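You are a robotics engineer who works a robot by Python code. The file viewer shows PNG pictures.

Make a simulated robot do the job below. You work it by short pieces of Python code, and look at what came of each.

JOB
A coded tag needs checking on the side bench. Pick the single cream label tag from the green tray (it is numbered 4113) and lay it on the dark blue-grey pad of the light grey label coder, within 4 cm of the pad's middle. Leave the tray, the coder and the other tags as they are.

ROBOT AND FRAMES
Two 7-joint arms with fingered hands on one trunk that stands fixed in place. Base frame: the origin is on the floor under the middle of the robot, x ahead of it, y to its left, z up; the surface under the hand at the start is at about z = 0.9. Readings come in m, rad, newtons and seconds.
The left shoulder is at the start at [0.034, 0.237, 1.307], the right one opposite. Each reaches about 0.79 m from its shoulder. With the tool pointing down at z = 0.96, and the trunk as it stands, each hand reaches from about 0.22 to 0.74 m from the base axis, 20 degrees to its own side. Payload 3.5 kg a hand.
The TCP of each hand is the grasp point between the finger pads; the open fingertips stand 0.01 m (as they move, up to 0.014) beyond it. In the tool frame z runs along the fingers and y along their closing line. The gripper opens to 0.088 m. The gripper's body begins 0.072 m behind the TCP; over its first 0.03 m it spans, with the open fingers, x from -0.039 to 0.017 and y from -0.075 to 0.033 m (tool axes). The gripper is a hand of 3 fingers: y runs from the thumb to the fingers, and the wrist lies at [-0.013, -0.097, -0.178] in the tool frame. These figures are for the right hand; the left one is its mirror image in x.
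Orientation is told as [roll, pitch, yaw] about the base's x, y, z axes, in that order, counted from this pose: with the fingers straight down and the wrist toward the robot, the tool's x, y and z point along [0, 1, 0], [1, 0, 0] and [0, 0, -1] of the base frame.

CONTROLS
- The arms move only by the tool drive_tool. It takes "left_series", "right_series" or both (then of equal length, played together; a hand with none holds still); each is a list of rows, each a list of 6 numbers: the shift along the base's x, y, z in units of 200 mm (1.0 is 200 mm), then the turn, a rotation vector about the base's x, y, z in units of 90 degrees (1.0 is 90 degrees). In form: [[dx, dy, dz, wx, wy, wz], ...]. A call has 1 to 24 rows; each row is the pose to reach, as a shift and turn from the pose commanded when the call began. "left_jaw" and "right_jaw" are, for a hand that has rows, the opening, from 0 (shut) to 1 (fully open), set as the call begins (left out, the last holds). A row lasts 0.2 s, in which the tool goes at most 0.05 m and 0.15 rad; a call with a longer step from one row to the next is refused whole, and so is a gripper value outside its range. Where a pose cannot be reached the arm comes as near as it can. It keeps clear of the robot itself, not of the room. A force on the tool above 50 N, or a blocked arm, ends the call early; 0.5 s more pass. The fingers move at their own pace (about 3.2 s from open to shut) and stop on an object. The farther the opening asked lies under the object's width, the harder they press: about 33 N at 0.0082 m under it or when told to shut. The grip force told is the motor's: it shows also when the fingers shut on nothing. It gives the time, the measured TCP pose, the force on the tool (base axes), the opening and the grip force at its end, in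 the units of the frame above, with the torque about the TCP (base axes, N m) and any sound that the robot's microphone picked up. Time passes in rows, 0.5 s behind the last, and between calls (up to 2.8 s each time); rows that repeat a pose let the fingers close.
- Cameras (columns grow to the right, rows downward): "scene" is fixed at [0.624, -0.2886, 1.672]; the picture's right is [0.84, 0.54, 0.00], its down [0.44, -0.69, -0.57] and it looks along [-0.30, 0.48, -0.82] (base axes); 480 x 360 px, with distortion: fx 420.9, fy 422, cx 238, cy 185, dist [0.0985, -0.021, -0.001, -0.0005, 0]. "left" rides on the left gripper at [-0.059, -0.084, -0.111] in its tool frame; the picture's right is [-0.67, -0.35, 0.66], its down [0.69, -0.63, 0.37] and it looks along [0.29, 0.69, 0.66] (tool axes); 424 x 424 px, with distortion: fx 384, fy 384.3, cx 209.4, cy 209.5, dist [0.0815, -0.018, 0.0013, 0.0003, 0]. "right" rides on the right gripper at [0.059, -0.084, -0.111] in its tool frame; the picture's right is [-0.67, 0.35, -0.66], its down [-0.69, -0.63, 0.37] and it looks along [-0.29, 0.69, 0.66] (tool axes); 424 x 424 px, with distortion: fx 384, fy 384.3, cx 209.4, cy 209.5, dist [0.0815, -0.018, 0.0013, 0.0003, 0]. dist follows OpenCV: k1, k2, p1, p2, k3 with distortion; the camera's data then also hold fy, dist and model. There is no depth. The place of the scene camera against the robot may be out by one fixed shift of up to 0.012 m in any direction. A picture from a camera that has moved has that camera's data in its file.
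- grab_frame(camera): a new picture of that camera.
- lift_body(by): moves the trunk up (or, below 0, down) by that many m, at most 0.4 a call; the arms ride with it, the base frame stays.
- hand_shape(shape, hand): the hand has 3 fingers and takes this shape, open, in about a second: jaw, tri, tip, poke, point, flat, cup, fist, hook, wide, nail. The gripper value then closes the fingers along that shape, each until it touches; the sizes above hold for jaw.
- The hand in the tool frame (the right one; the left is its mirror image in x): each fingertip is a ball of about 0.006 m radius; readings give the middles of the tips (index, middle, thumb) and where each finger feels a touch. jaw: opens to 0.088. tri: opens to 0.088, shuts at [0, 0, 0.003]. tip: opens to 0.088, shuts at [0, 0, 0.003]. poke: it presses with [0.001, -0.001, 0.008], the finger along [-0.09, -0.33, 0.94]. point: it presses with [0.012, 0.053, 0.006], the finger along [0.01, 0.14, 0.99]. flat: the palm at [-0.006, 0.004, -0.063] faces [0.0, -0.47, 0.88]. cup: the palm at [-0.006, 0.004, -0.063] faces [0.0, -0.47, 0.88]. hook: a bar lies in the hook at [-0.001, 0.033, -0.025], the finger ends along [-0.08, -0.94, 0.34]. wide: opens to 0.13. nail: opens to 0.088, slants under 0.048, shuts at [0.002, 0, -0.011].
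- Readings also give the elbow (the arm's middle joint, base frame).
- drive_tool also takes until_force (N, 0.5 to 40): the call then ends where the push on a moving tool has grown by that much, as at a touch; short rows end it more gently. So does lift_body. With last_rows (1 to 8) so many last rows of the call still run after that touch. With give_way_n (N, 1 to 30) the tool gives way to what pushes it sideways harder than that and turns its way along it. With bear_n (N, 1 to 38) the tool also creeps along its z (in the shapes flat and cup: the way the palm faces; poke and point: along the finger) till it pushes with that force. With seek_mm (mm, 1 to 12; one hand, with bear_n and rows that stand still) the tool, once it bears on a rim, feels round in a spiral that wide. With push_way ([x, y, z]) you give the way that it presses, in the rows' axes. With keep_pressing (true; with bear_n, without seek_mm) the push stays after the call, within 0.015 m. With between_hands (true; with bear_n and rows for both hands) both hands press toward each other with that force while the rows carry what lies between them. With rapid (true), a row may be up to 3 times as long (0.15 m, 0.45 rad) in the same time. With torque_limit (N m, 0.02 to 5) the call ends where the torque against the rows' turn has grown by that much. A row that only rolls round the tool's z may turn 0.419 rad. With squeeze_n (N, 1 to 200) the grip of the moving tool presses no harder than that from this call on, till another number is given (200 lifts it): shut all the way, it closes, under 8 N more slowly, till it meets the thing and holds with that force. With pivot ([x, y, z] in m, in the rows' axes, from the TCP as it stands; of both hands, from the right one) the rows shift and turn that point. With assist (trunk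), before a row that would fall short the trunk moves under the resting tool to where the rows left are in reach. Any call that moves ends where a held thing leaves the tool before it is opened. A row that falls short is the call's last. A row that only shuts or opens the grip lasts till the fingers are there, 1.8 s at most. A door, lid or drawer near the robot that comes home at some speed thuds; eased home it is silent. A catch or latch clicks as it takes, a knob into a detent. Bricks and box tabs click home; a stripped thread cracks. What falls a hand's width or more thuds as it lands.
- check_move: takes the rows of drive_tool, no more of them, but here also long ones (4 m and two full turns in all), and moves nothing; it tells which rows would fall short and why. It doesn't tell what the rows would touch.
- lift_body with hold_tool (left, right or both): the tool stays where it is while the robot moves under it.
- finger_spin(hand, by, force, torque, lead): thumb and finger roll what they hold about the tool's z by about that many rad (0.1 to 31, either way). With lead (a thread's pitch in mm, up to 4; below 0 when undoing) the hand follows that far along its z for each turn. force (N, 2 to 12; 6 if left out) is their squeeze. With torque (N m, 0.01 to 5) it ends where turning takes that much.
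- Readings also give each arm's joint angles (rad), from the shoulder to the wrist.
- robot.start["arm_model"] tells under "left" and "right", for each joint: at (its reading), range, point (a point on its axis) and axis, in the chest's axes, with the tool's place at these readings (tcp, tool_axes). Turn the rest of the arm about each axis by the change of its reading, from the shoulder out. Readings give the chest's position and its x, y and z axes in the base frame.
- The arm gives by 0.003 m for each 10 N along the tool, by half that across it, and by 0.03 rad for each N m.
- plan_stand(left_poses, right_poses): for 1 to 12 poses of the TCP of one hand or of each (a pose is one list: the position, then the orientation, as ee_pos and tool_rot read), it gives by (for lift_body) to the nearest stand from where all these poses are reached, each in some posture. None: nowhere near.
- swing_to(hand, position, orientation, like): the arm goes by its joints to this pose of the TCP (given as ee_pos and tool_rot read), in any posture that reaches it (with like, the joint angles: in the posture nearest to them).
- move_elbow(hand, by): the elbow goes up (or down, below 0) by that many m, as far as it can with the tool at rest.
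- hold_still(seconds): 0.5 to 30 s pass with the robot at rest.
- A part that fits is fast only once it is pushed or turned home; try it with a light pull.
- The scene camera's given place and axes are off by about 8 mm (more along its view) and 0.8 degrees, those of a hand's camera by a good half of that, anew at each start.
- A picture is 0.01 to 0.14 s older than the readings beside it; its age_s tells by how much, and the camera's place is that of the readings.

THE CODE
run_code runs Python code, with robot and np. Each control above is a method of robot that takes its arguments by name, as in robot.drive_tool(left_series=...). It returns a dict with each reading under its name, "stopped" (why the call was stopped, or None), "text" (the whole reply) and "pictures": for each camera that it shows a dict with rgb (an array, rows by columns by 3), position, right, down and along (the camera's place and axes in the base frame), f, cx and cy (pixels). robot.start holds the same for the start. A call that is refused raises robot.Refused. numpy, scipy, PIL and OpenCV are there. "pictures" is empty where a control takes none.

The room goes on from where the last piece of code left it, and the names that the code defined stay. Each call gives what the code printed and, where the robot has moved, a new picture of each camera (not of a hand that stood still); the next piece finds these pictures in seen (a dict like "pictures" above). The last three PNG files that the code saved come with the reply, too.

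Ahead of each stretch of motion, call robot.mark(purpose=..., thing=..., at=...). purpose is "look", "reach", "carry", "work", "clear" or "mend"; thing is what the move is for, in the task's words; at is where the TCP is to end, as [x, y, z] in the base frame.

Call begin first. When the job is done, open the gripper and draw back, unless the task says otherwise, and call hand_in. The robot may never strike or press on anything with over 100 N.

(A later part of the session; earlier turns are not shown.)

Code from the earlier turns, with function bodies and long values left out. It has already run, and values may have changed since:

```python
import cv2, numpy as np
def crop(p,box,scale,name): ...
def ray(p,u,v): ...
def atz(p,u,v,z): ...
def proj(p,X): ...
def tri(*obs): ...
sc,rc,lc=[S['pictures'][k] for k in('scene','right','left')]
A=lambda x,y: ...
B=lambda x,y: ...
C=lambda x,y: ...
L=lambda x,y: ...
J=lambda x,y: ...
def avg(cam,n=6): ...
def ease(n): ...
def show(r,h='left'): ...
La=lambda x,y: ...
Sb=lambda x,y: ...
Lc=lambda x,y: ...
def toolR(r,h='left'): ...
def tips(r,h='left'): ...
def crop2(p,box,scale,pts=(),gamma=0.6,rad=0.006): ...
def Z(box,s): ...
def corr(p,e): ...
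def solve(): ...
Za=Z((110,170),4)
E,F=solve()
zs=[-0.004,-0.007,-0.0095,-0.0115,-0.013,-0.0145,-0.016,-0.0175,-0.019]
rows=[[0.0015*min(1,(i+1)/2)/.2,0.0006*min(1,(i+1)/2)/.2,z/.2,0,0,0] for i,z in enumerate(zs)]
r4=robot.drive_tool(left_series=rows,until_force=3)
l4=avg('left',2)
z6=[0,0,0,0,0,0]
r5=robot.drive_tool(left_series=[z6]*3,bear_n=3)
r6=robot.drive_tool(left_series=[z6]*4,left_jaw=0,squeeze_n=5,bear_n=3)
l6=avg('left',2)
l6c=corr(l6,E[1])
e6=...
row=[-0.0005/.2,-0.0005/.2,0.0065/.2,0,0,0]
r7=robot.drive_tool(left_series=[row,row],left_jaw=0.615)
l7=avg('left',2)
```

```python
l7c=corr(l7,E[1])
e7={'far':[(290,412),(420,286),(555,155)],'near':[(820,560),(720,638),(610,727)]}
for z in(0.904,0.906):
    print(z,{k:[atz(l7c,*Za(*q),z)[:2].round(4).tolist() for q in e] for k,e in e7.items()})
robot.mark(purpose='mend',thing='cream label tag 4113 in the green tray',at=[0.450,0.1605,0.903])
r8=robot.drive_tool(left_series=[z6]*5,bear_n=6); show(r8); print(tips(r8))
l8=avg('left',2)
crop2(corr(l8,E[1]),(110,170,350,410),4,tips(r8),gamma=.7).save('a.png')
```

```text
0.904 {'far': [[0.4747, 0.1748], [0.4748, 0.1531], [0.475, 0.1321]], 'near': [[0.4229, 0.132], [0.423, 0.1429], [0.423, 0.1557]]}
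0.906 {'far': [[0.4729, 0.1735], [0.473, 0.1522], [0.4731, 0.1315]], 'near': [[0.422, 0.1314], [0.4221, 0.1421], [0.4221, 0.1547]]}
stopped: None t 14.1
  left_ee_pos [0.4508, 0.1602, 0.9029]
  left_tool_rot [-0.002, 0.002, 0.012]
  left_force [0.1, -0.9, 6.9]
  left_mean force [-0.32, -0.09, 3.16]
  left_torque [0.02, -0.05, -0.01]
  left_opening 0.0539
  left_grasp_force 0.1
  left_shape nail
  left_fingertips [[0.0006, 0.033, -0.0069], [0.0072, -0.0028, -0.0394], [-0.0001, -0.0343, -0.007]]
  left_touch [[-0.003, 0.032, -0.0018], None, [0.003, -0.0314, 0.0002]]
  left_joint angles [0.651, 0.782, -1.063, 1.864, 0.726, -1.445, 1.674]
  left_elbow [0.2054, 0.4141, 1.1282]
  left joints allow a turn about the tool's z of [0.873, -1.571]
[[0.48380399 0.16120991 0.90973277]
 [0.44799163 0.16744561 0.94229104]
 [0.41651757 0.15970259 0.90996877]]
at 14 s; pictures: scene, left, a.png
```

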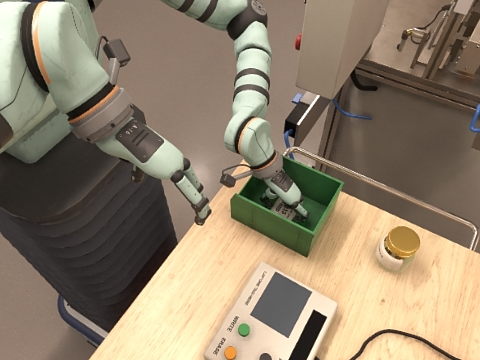

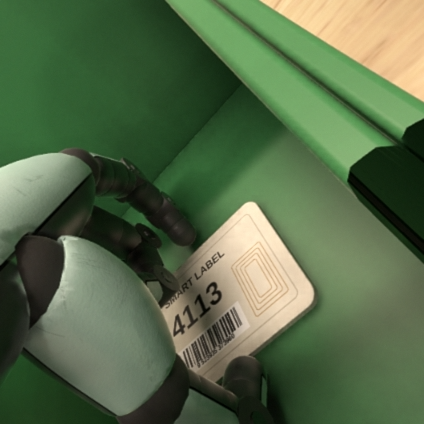

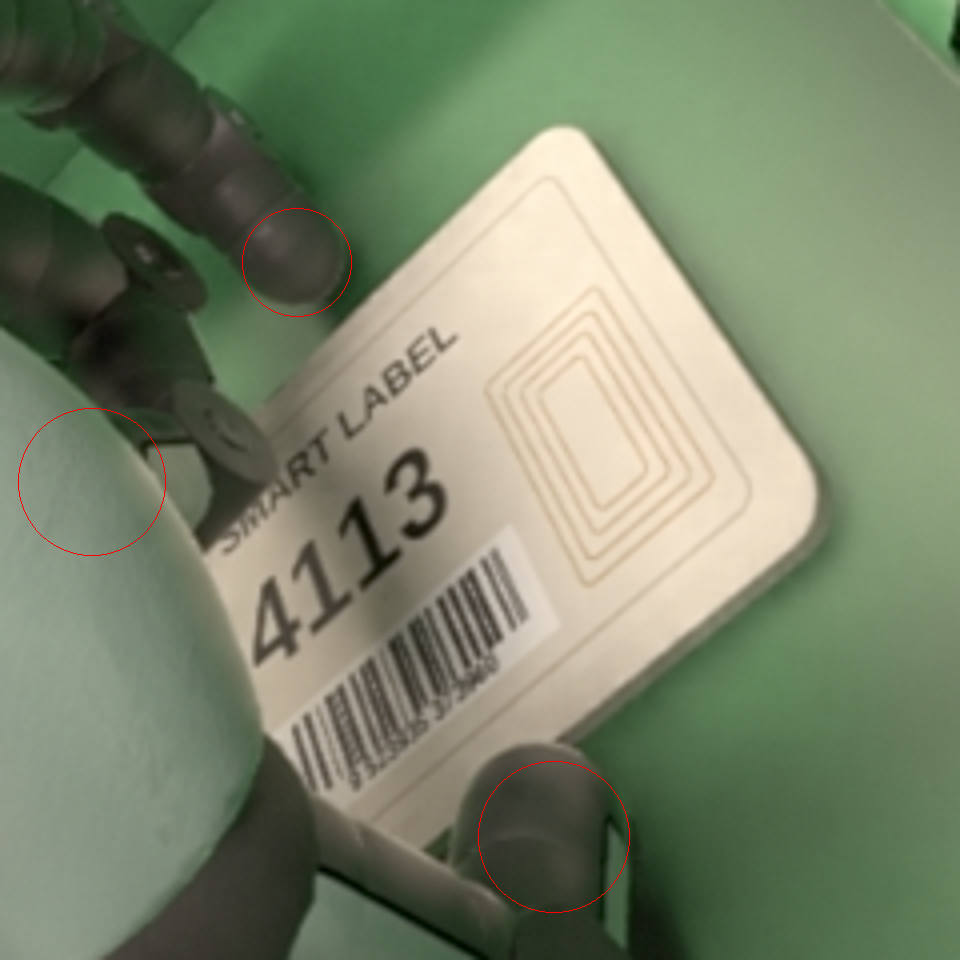

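```python
r9=robot.drive_tool(left_series=[z6]*2,left_jaw=0,squeeze_n=5,bear_n=6); show(r9); print(tips(r9))
l9=avg('left',2)
crop2(corr(l9,E[1]),(110,170,350,410),4,tips(r9),gamma=.7).save('a.png')
```

```text
stopped: None t 15.8
  left_ee_pos [0.45, 0.1609, 0.8996]
  left_tool_rot [-0.004, 0.002, 0.01]
  left_force [-2.1, 1.3, 5.6]
  left_mean force [-0.79, 0.67, 5.44]
  left_torque [-0.01, -0.03, -0.03]
  left_opening 0.0432
  left_grasp_force 4.4
  left_shape nail
  left_fingertips [[-0.001, 0.0278, -0.0113], [0.0074, -0.002, -0.0469], [-0.0008, -0.0283, -0.0107]]
  left_touch [[0.0007, 0.0248, -0.0054], None, [0.0008, -0.0251, -0.0059]]
  left_joint angles [0.648, 0.782, -1.066, 1.857, 0.719, -1.435, 1.669]
  left_elbow [0.2038, 0.4122, 1.1279]
  left joints allow a turn about the tool's z of [0.873, -1.571]
[[0.47783071 0.16022348 0.91084829]
 [0.44801797 0.1684681  0.94647393]
 [0.42173045 0.15986006 0.91035969]]
at 16 s; pictures: scene, left, a.png
```

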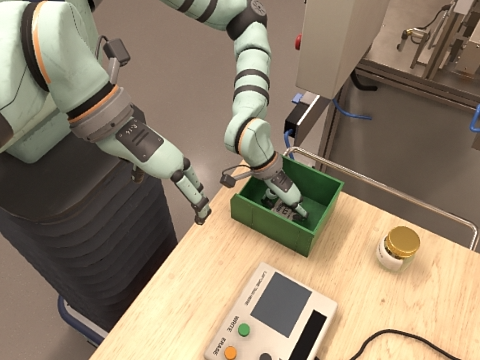

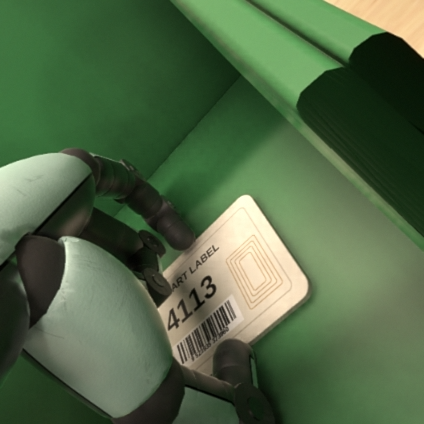

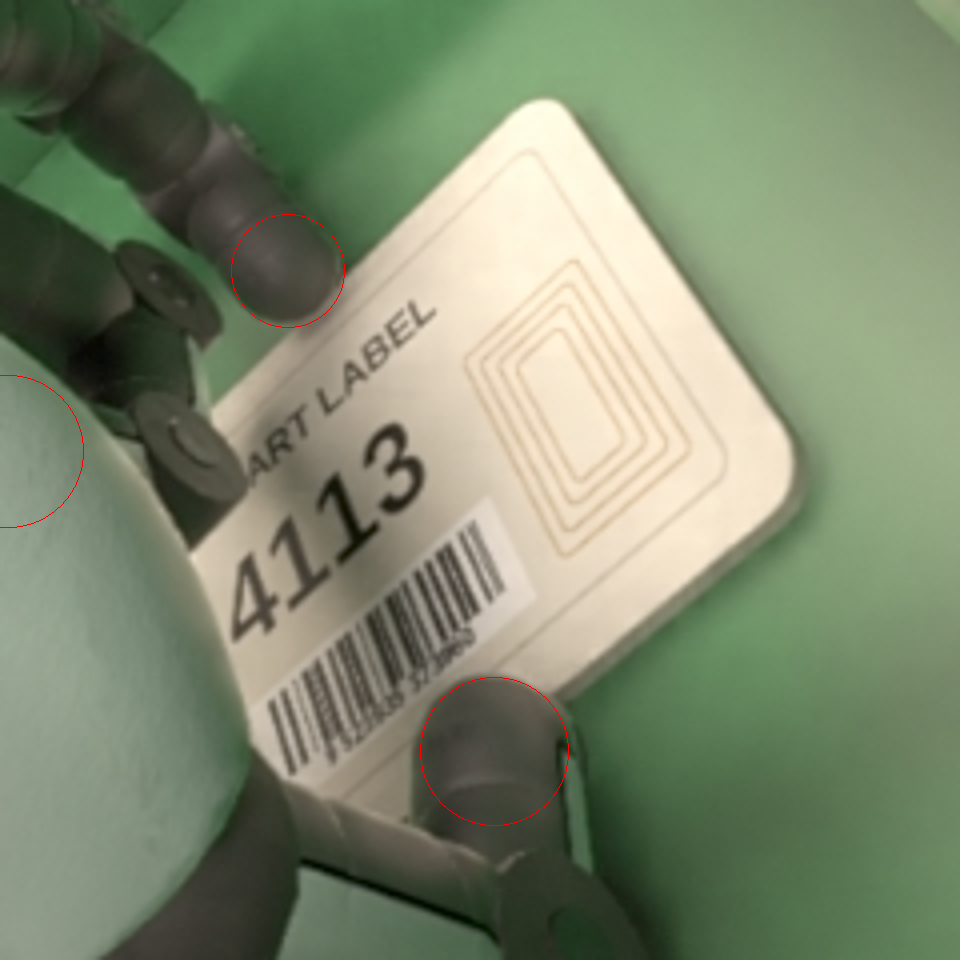

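```python
robot.mark(purpose='carry',thing='cream label tag 4113',at=[0.544,-0.023,0.93])
rows=[[0,0,z/.2,0,0,0] for z in(0.002,0.005,0.010,0.016)]
r10=robot.drive_tool(left_series=rows); show(r10); print(tips(r10))
l10=avg('left',2)
crop2(corr(l10,E[1]),(110,170,350,410),4,tips(r10),gamma=.7).save('a.png')
```

```text
stopped: None t 16.9
  left_ee_pos [0.4507, 0.16, 0.9124]
  left_tool_rot [-0.002, 0.004, 0.012]
  left_force [-0.6, -0.7, -0.3]
  left_torque [-0.02, 0.01, 0.01]
  left_opening 0.0432
  left_grasp_force 5.2
  left_shape nail
  left_fingertips [[-0.001, 0.0278, -0.0113], [0.0074, -0.0017, -0.048], [-0.001, -0.028, -0.0112]]
  left_touch [[0.0028, 0.0263, -0.006], None, [0.0015, -0.024, -0.0045]]
  left_joint angles [0.658, 0.794, -1.047, 1.895, 0.757, -1.48, 1.679]
  left_elbow [0.2064, 0.4161, 1.1313]
  left joints allow a turn about the tool's z of [0.873, -1.571]
[[0.47855471 0.1593568  0.92359069]
 [0.44910211 0.16747735 0.96039152]
 [0.42275878 0.15868702 0.92371389]]
at 17 s; pictures: scene, left, a.png
```

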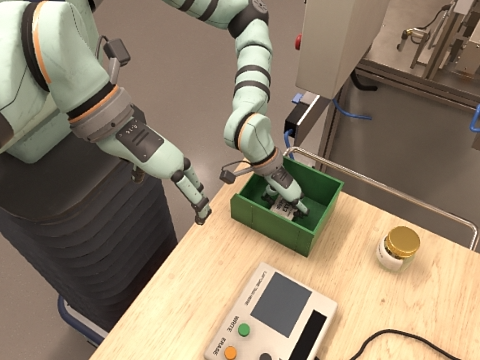

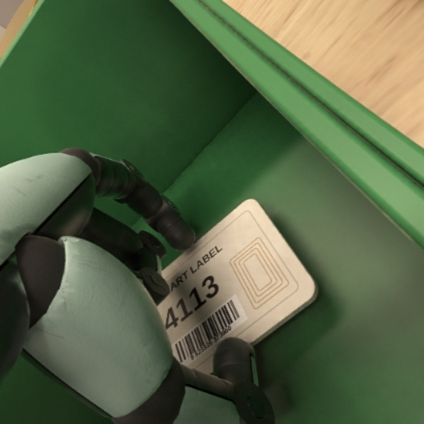

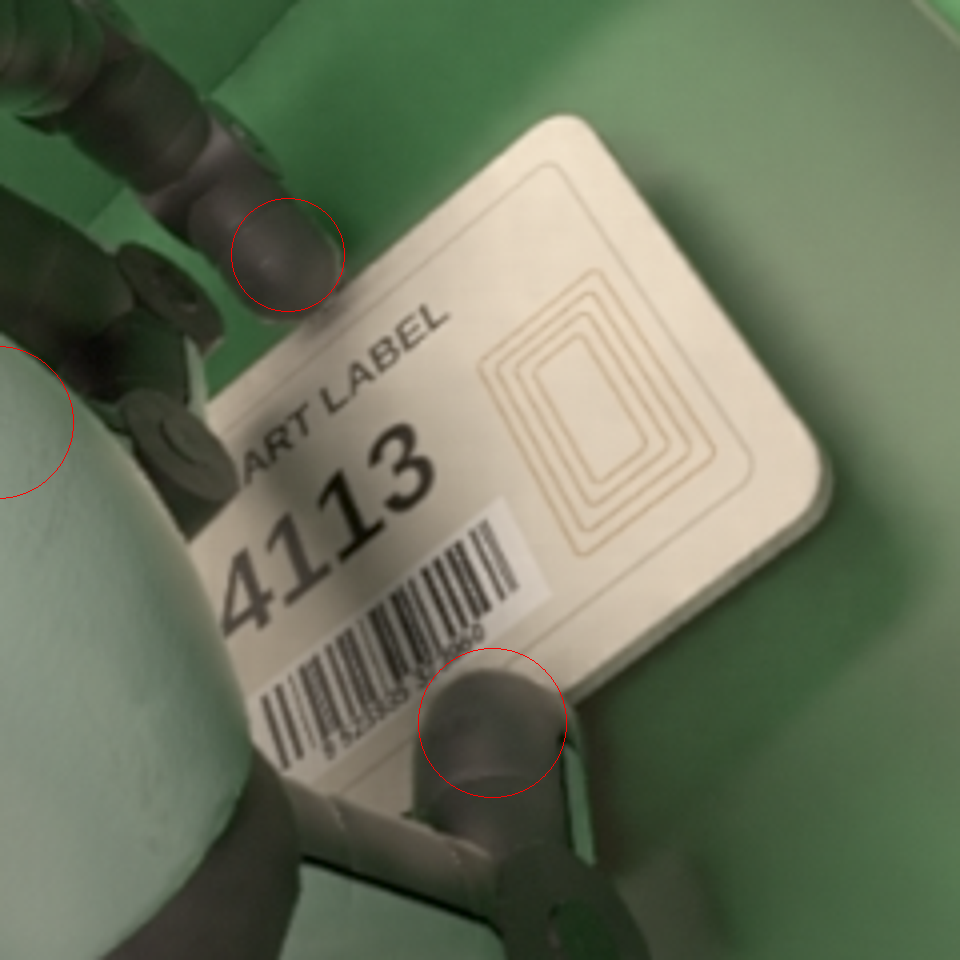

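```python
zs=np.cumsum([.006,.008,.008,.009,.010,.010,.010,.010,.010,.010,.010,.008,.005])
rows=[[0,0,z/.2,0,0,0] for z in zs]
r11=robot.drive_tool(left_series=rows); show(r11); print(tips(r11))
l11=avg('left',2); s11=avg('scene',2)
crop2(corr(l11,E[1]),(110,170,350,410),4,tips(r11),gamma=.8).save('a.png')
crop2(corr(s11,E[0]),(210,120,350,260),7,(),gamma=.8).save('b.png')
```

```text
stopped: None t 19.9
  left_ee_pos [0.451, 0.1609, 1.0281]
  left_tool_rot [-0.002, 0.004, 0.012]
  left_force [-0.2, -0.3, -0.6]
  left_torque [0.06, 0.01, 0.01]
  left_opening 0.0432
  left_grasp_force 4.7
  left_shape nail
  left_fingertips [[-0.001, 0.0278, -0.0113], [0.0074, -0.0017, -0.048], [-0.001, -0.028, -0.0112]]
  left_touch [[0.0032, 0.0262, -0.0064], None, [0.0025, -0.0246, -0.0043]]
  left_joint angles [0.817, 0.901, -0.923, 2.107, 1.129, -1.778, 1.784]
  left_elbow [0.2318, 0.4333, 1.1801]
  left joints allow a turn about the tool's z of [5.411, -0.698]
[[0.47885471 0.1602568  1.03929069]
 [0.44940211 0.16837735 1.07609152]
 [0.42305878 0.15958702 1.03941389]]
at 20 s; pictures: scene, left, a.png, b.png
```

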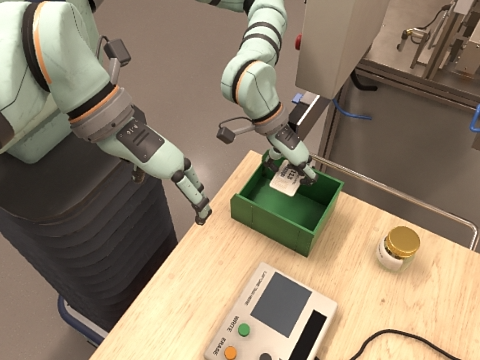

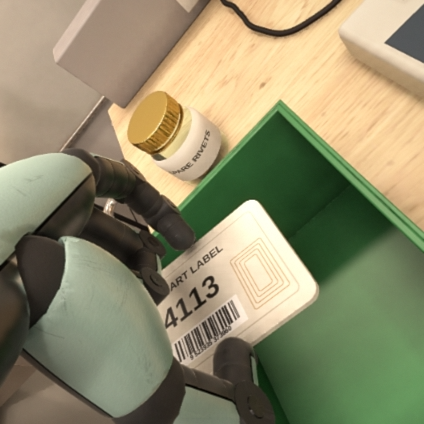

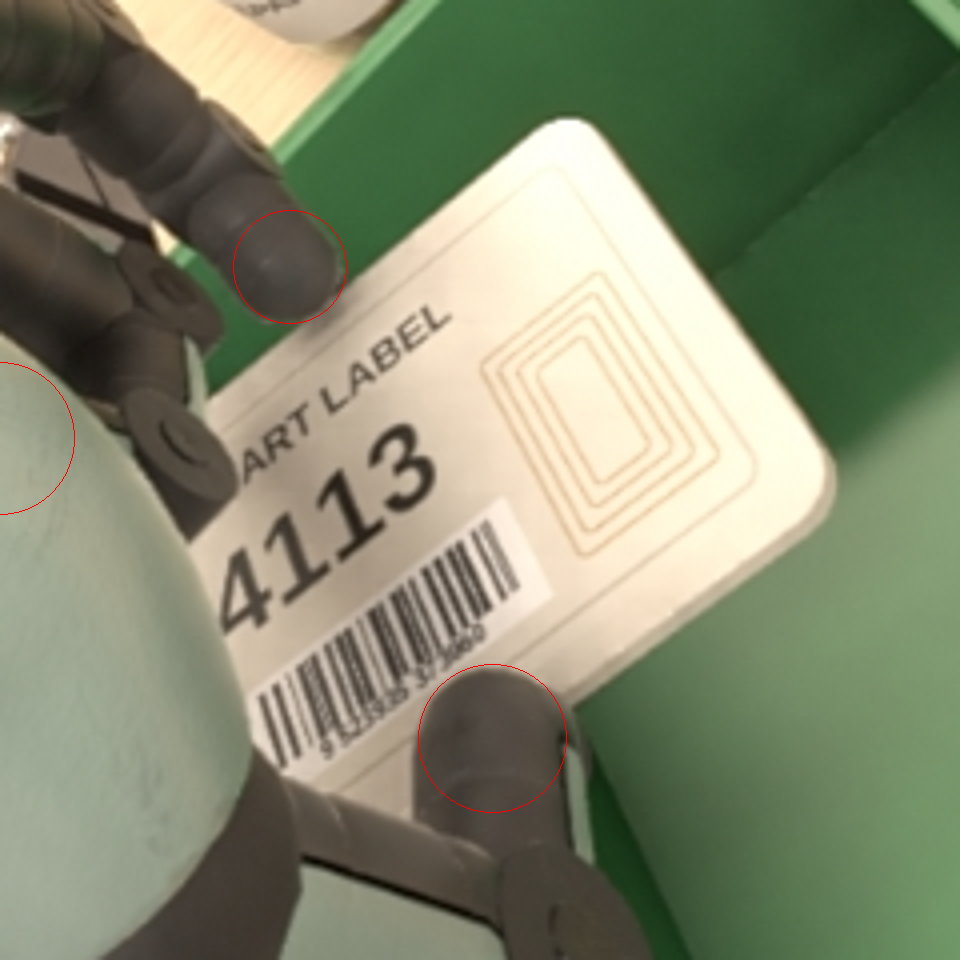

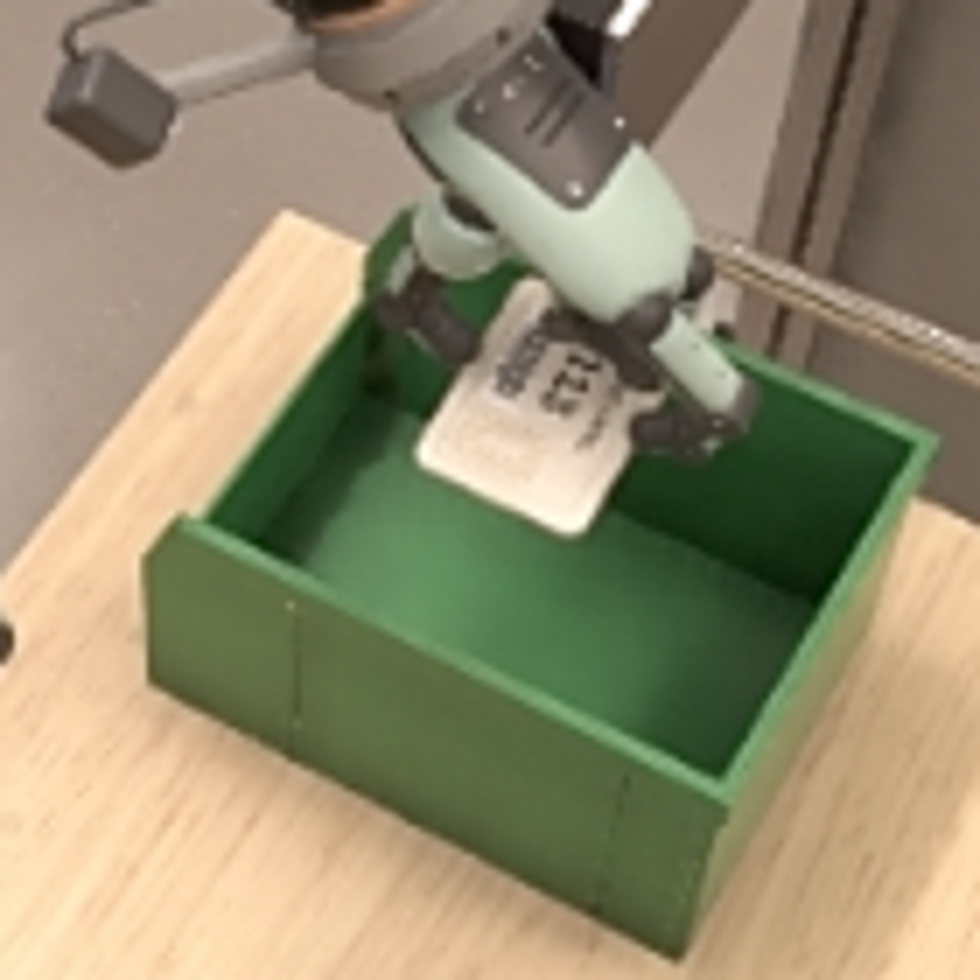

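```python
Pa=np.array(r11['left_ee_pos']); Pb=np.array([0.5445,-0.0225,0.946])
u=np.linspace(0,1,400)[:,None]
M=Pa+(Pb-Pa)*np.array([.56,.56,0]); Cn=np.array([Pb[0],Pb[1],Pa[2]])
path=np.vstack([Pa+(M-Pa)*u,((1-u)**2*M+2*u*(1-u)*Cn+u*u*Pb)[1:]])
sl=np.r_[0,np.cumsum(np.linalg.norm(np.diff(path,axis=0),axis=1))]
pts=np.stack([np.interp(ease(18)*sl[-1],sl,path[:,i]) for i in range(3)],1)
print(pts.round(3))
rows=[list((p-Pa)/.2)+[0,0,0] for p in pts]
chk=robot.check_move(left_series=rows)['text']; print(chk)
if 'every row is in reach' in chk:
    robot.mark(purpose='carry',thing='cream label tag 4113 to the dark blue-grey pad of the label coder',at=[0.5445,-0.0225,0.929])
    r12=robot.drive_tool(left_series=rows); show(r12); print(tips(r12))
```

```text
[[ 0.452  0.159  1.028]
 [ 0.455  0.153  1.028]
 [ 0.46   0.144  1.028]
 [ 0.466  0.132  1.028]
 [ 0.473  0.118  1.028]
 [ 0.481  0.102  1.028]
 [ 0.49   0.084  1.028]
 [ 0.499  0.066  1.028]
 [ 0.509  0.047  1.028]
 [ 0.519  0.028  1.025]
 [ 0.527  0.011  1.018]
 [ 0.535 -0.003  1.007]
 [ 0.54  -0.013  0.992]
 [ 0.543 -0.019  0.978]
 [ 0.544 -0.021  0.965]
 [ 0.544 -0.022  0.955]
 [ 0.544 -0.022  0.948]
 [ 0.544 -0.022  0.946]]
every row is in reach
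left fingertips at the last pose, as now bent (base frame): [[0.573, -0.024, 0.956], [0.543, -0.016, 0.993], [0.517, -0.024, 0.956]]
stopped: None t 24.4
  left_ee_pos [0.5447, -0.0225, 0.945]
  left_tool_rot [-0.002, 0.004, 0.012]
  left_force [-0.1, 0.4, 0.1]
  left_torque [0.02, 0.01, 0.03]
  left_opening 0.0434
  left_grasp_force 5.1
  left_shape nail
  left_fingertips [[-0.001, 0.0278, -0.0113], [0.0074, -0.0017, -0.048], [-0.001, -0.028, -0.0112]]
  left_touch [[0.0031, 0.0266, -0.0059], None, [0.0018, -0.0237, -0.0039]]
  left_joint angles [1.061, 0.236, -1.127, 1.229, 0.86, -1.494, 1.677]
  left_elbow [0.2965, 0.2352, 1.1568]
  left joints allow a turn about the tool's z of [1.745, -0.873]
[[ 0.57255471 -0.0231432   0.95619069]
 [ 0.54310211 -0.01502265  0.99299152]
 [ 0.51675878 -0.02381298  0.95631389]]
at 24 s; pictures: scene, left
```

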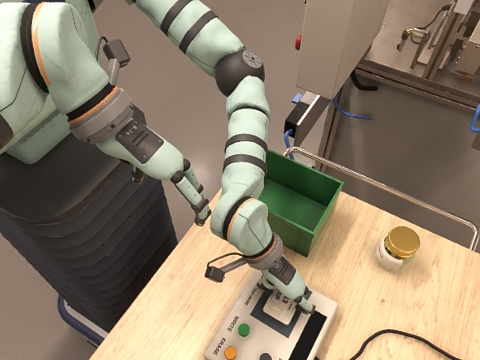

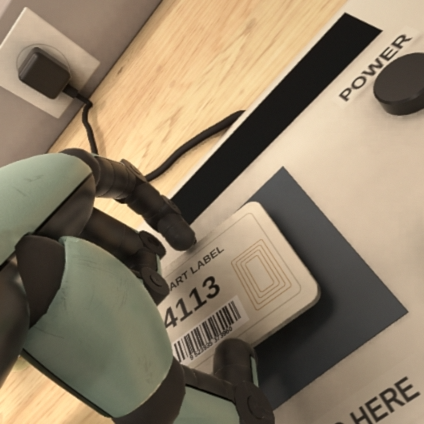

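```python
l12c=corr(seen['left'],E[1]); scc=corr(sc,E[0])
a=tri((l12c,283.5,166),(scc,*B(590,589))); b=tri((l12c,408.5,313.5),(scc,*B(361,449))); print(a,b)
rows=[[0,0,-z/.2,0,0,0] for z in(.004,.008,.011,.013,.015,.0165,.018,.0195,.021,.0225,.024)]
r13=robot.drive_tool(left_series=rows,until_force=2.5); show(r13); print(tips(r13))
l13=avg('left',2)
crop2(corr(l13,E[1]),(110,140,424,424),3,tips(r13),gamma=.8).save('a.png')
```

```text
(array([ 0.5812, -0.0709,  0.9327]), [0.0016, 0.0016]) (array([ 0.5052, -0.0696,  0.9255]), [0.0017, 0.0017])
stopped: stopped in row 5 (left hand): the force on the tool changed by as much as was asked; the commanded pose now lies on the row's line, as far along as the tool got t 25.9
  left_ee_pos [0.5442, -0.0231, 0.9341]
  left_tool_rot [-0.002, 0.004, 0.012]
  left_force [0.0, 0.1, 0.5]
  left_torque [-0.02, 0.01, 0.01]
  left_opening 0.0434
  left_grasp_force 5.0
  left_shape nail
  left_fingertips [[-0.001, 0.0278, -0.0113], [0.0074, -0.0017, -0.048], [-0.001, -0.028, -0.0112]]
  left_touch [[0.0029, 0.0255, -0.0062], None, [0.0022, -0.0243, -0.0039]]
  left_joint angles [1.051, 0.223, -1.138, 1.199, 0.838, -1.461, 1.669]
  left_elbow [0.2954, 0.2313, 1.1538]
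  left joints allow a turn about the tool's z of [1.571, -0.873]
[[ 0.57205471 -0.0237432   0.94529069]
 [ 0.54260211 -0.01562265  0.98209152]
 [ 0.51625878 -0.02441298  0.94541389]]
at 26 s; pictures: scene, left, a.png
```

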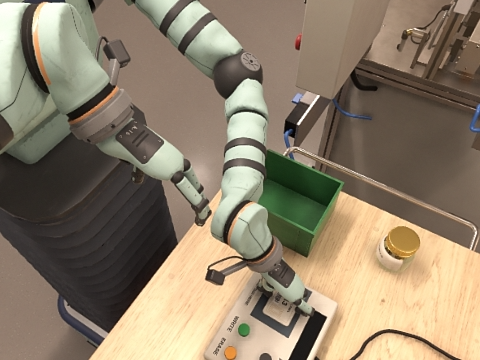

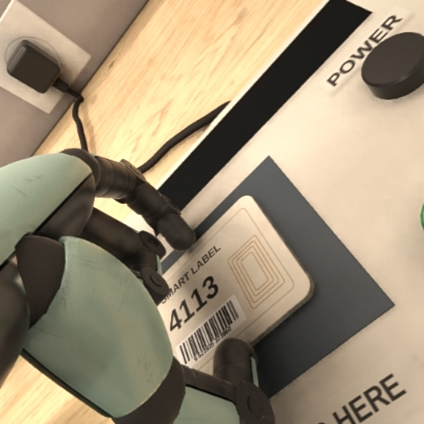

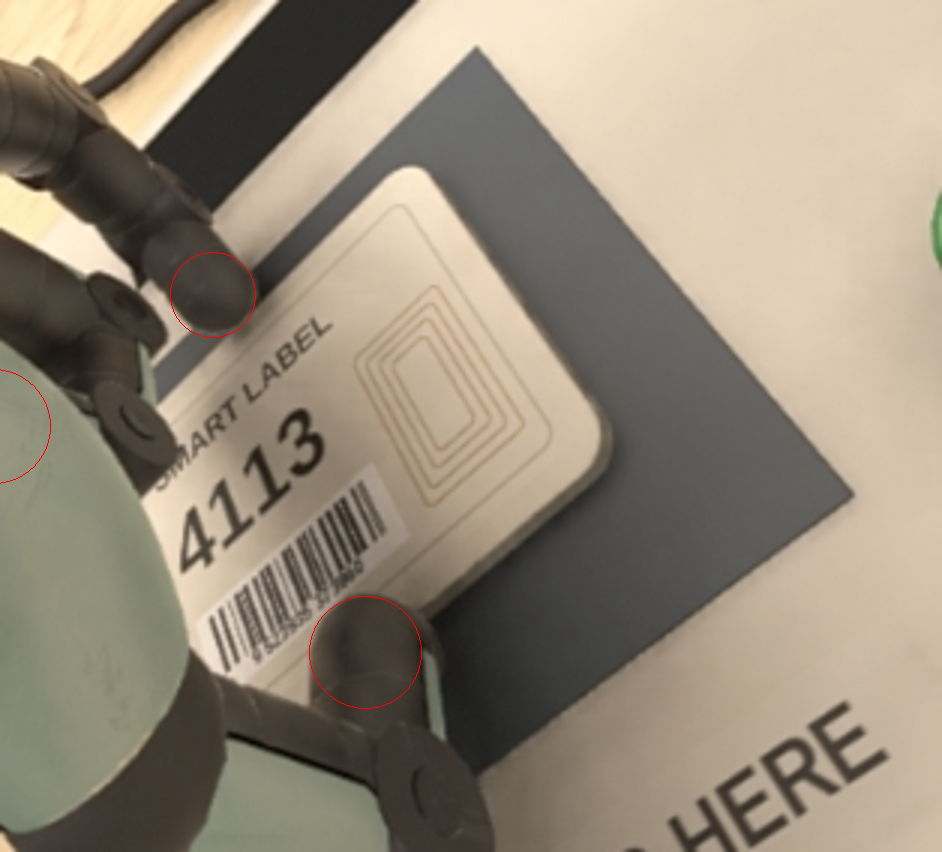

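```python
zz=[.002,.005,.012,.028,.052,.079,.104,.123,.134]; yy=[0,0,0,.002,.011,.027,.046,.062,.07]
rows=[[-0.3*y/.2,y/.2,z/.2,0,0,0] for y,z in zip(yy,zz)]
print(robot.check_move(left_series=rows)['text'])
robot.mark(purpose='clear',thing='cream label tag 4113 on the pad of the label coder',at=[0.523,0.047,1.068])
r14=robot.drive_tool(left_series=rows,left_jaw=0.63); print(r14['text'])
s14=avg('scene',3); l14=avg('left',2)
crop(s14,(190,140,360,360),5,'a.png'); crop(l14,(0,0,424,424),2,'b.png')
crop(avg('right',2),(0,0,424,424),2,'c.png')
```

```text
every row is in reach
left fingertips at the last pose, as now bent (base frame): [[0.552, 0.046, 1.079], [0.522, 0.054, 1.116], [0.496, 0.046, 1.079]]
time: 28.3
left_ee_pos: [0.5239, 0.0462, 1.0687]
left_tool_rot: [-0.002, 0.004, 0.01]
left_force: [1.0, 0.2, 0.3]
left_torque: [0.0, 0.01, 0.02]
left_opening: 0.0559
left_grasp_force: 0.2
left_shape: nail
left_fingertips: [[-0.0004, 0.0343, -0.0055], [0.0068, -0.0035, -0.0406], [0.0003, -0.0343, -0.0072]]
left_joint angles: [1.091, 0.52, -0.941, 1.693, 1.197, -1.895, 1.784]
left_elbow: [0.3069, 0.3136, 1.1943]
right_ee_pos: [0.3959, -0.0877, 1.2446]
right_tool_rot: [0.0, 0.002, 0.001]
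right_force: [-0.4, 1.1, -0.2]
right_torque: [0.02, 0.03, -0.03]
right_opening: 0.0879
right_grasp_force: 0.1
right_shape: jaw
right_fingertips: [[0.0054, 0.049, 0.0017], [-0.0086, 0.0507, 0.0029], [-0.0007, -0.0498, 0.0011]]
right_joint angles: [1.702, 0.995, -1.143, 2.225, 1.953, -1.988, 2.243]
right_elbow: [0.2823, -0.3874, 1.4041]
left joints allow a turn about the tool's z of: [2.443, -0.873]
trunk travel left (down, up): [-0.37, 0.084]
chest position: [-0.0198, -0.0001, 1.2945]
chest axes: [[0.9997, 0.0, -0.0232], [0.0, 1.0, 0.0003], [0.0232, -0.0003, 0.9997]]
at 28 s; pictures: scene, left, a.png, b.png, c.png
```

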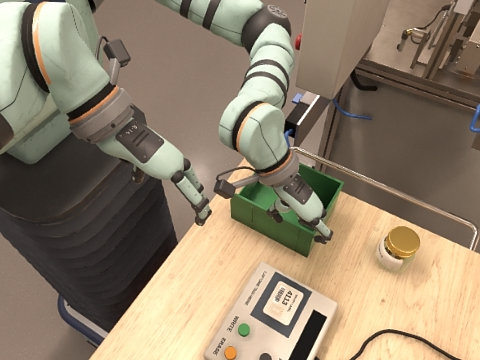

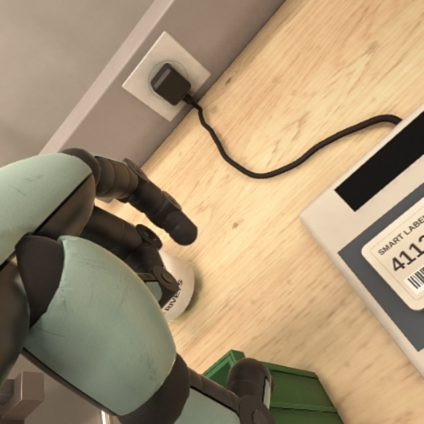

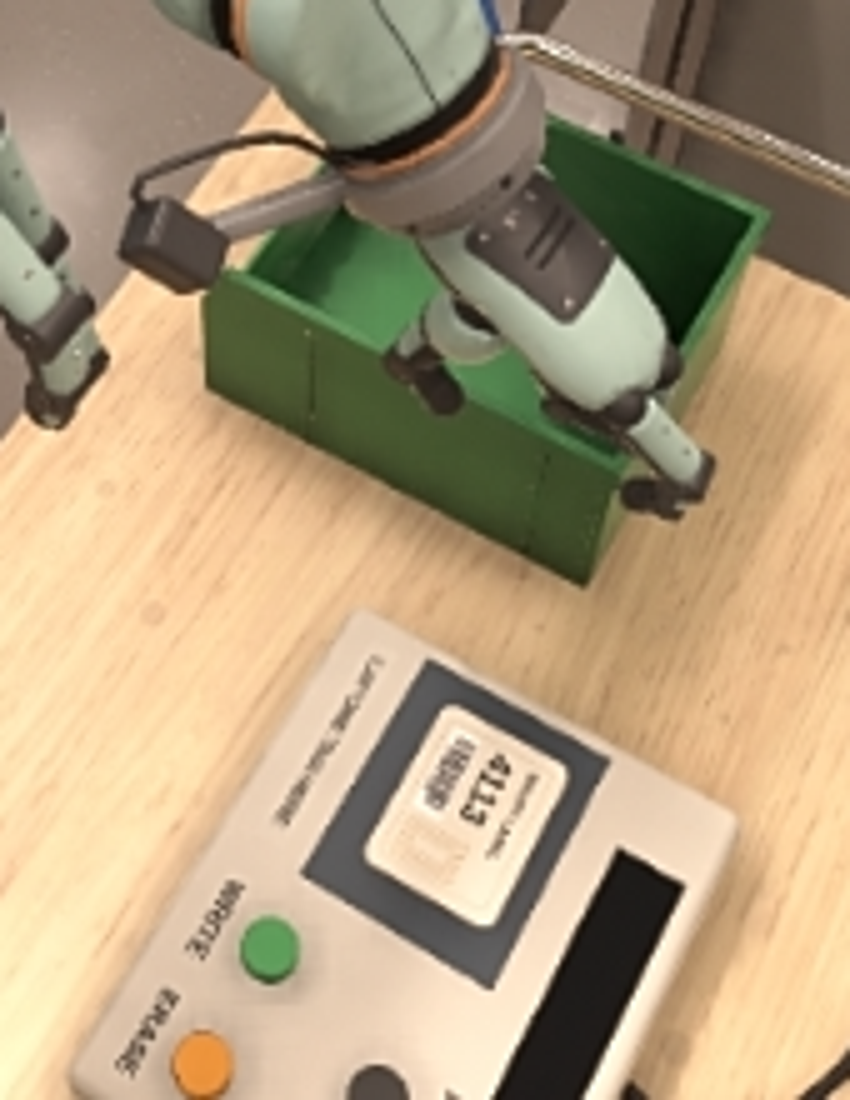

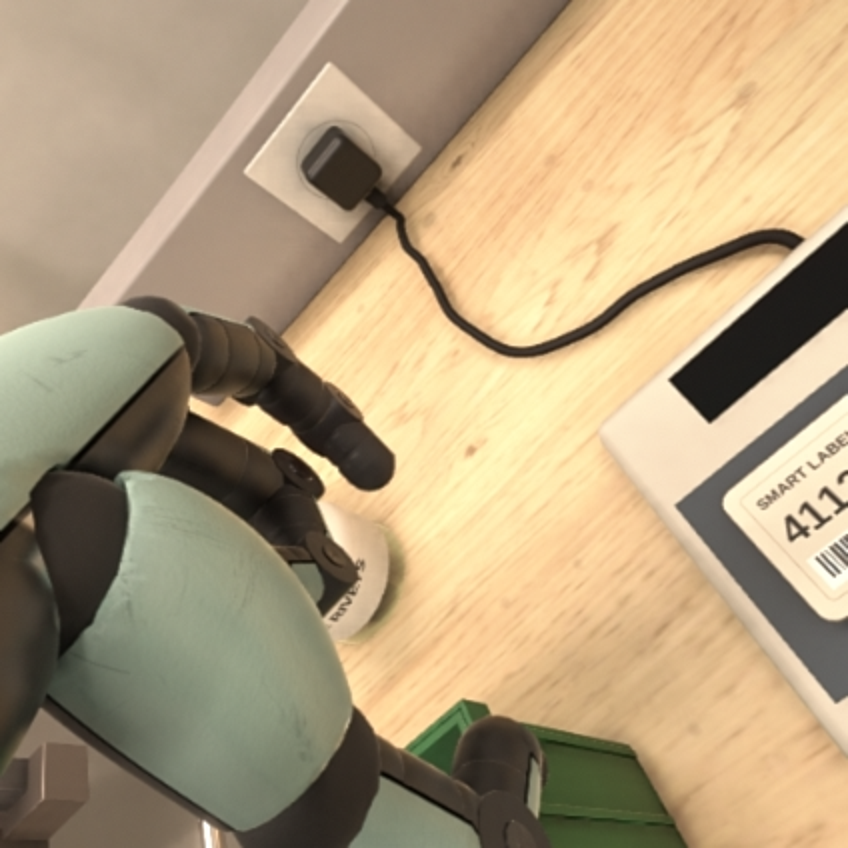

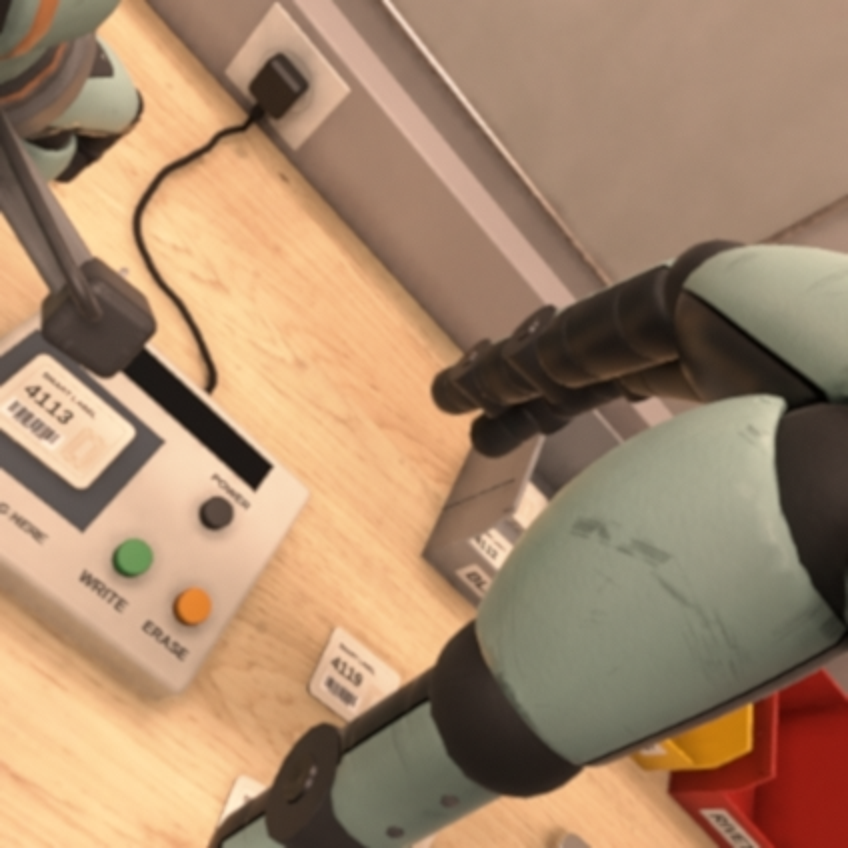

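```python
Q=Z((190,140),5)
padc=np.mean([atz(scc,*Q(*q),0.936) for q in[(428,658),(610,762),(493,990),(302,874)]],0)
tagc=np.mean([atz(scc,*Q(*q),0.939) for q in[(451,698),(574,767),(489,932),(361,857)]],0)
print(padc.round(4),tagc.round(4),'offset',np.linalg.norm((padc-tagc)[:2]).round(4))
print('tray corners px now/start',Q(586,588),A(610,825),Q(772,212),A(868,298))
print('pad corner px now/start',Q(428,658),B(513,190))
```

```text
[ 0.5443 -0.024   0.936 ] [ 0.5469 -0.0215  0.939 ] offset 0.0036
tray corners px now/start (306.8, 257.2) (306.7142857142857, 257.42857142857144) (344.0, 182.0) (343.57142857142856, 182.14285714285714)
pad corner px now/start (275.2, 271.2) (275.0833333333333, 271.25)
at 28 s; pictures: none, as the robot has not moved
```

Request:
hand_in()

```text
Handed in.
```

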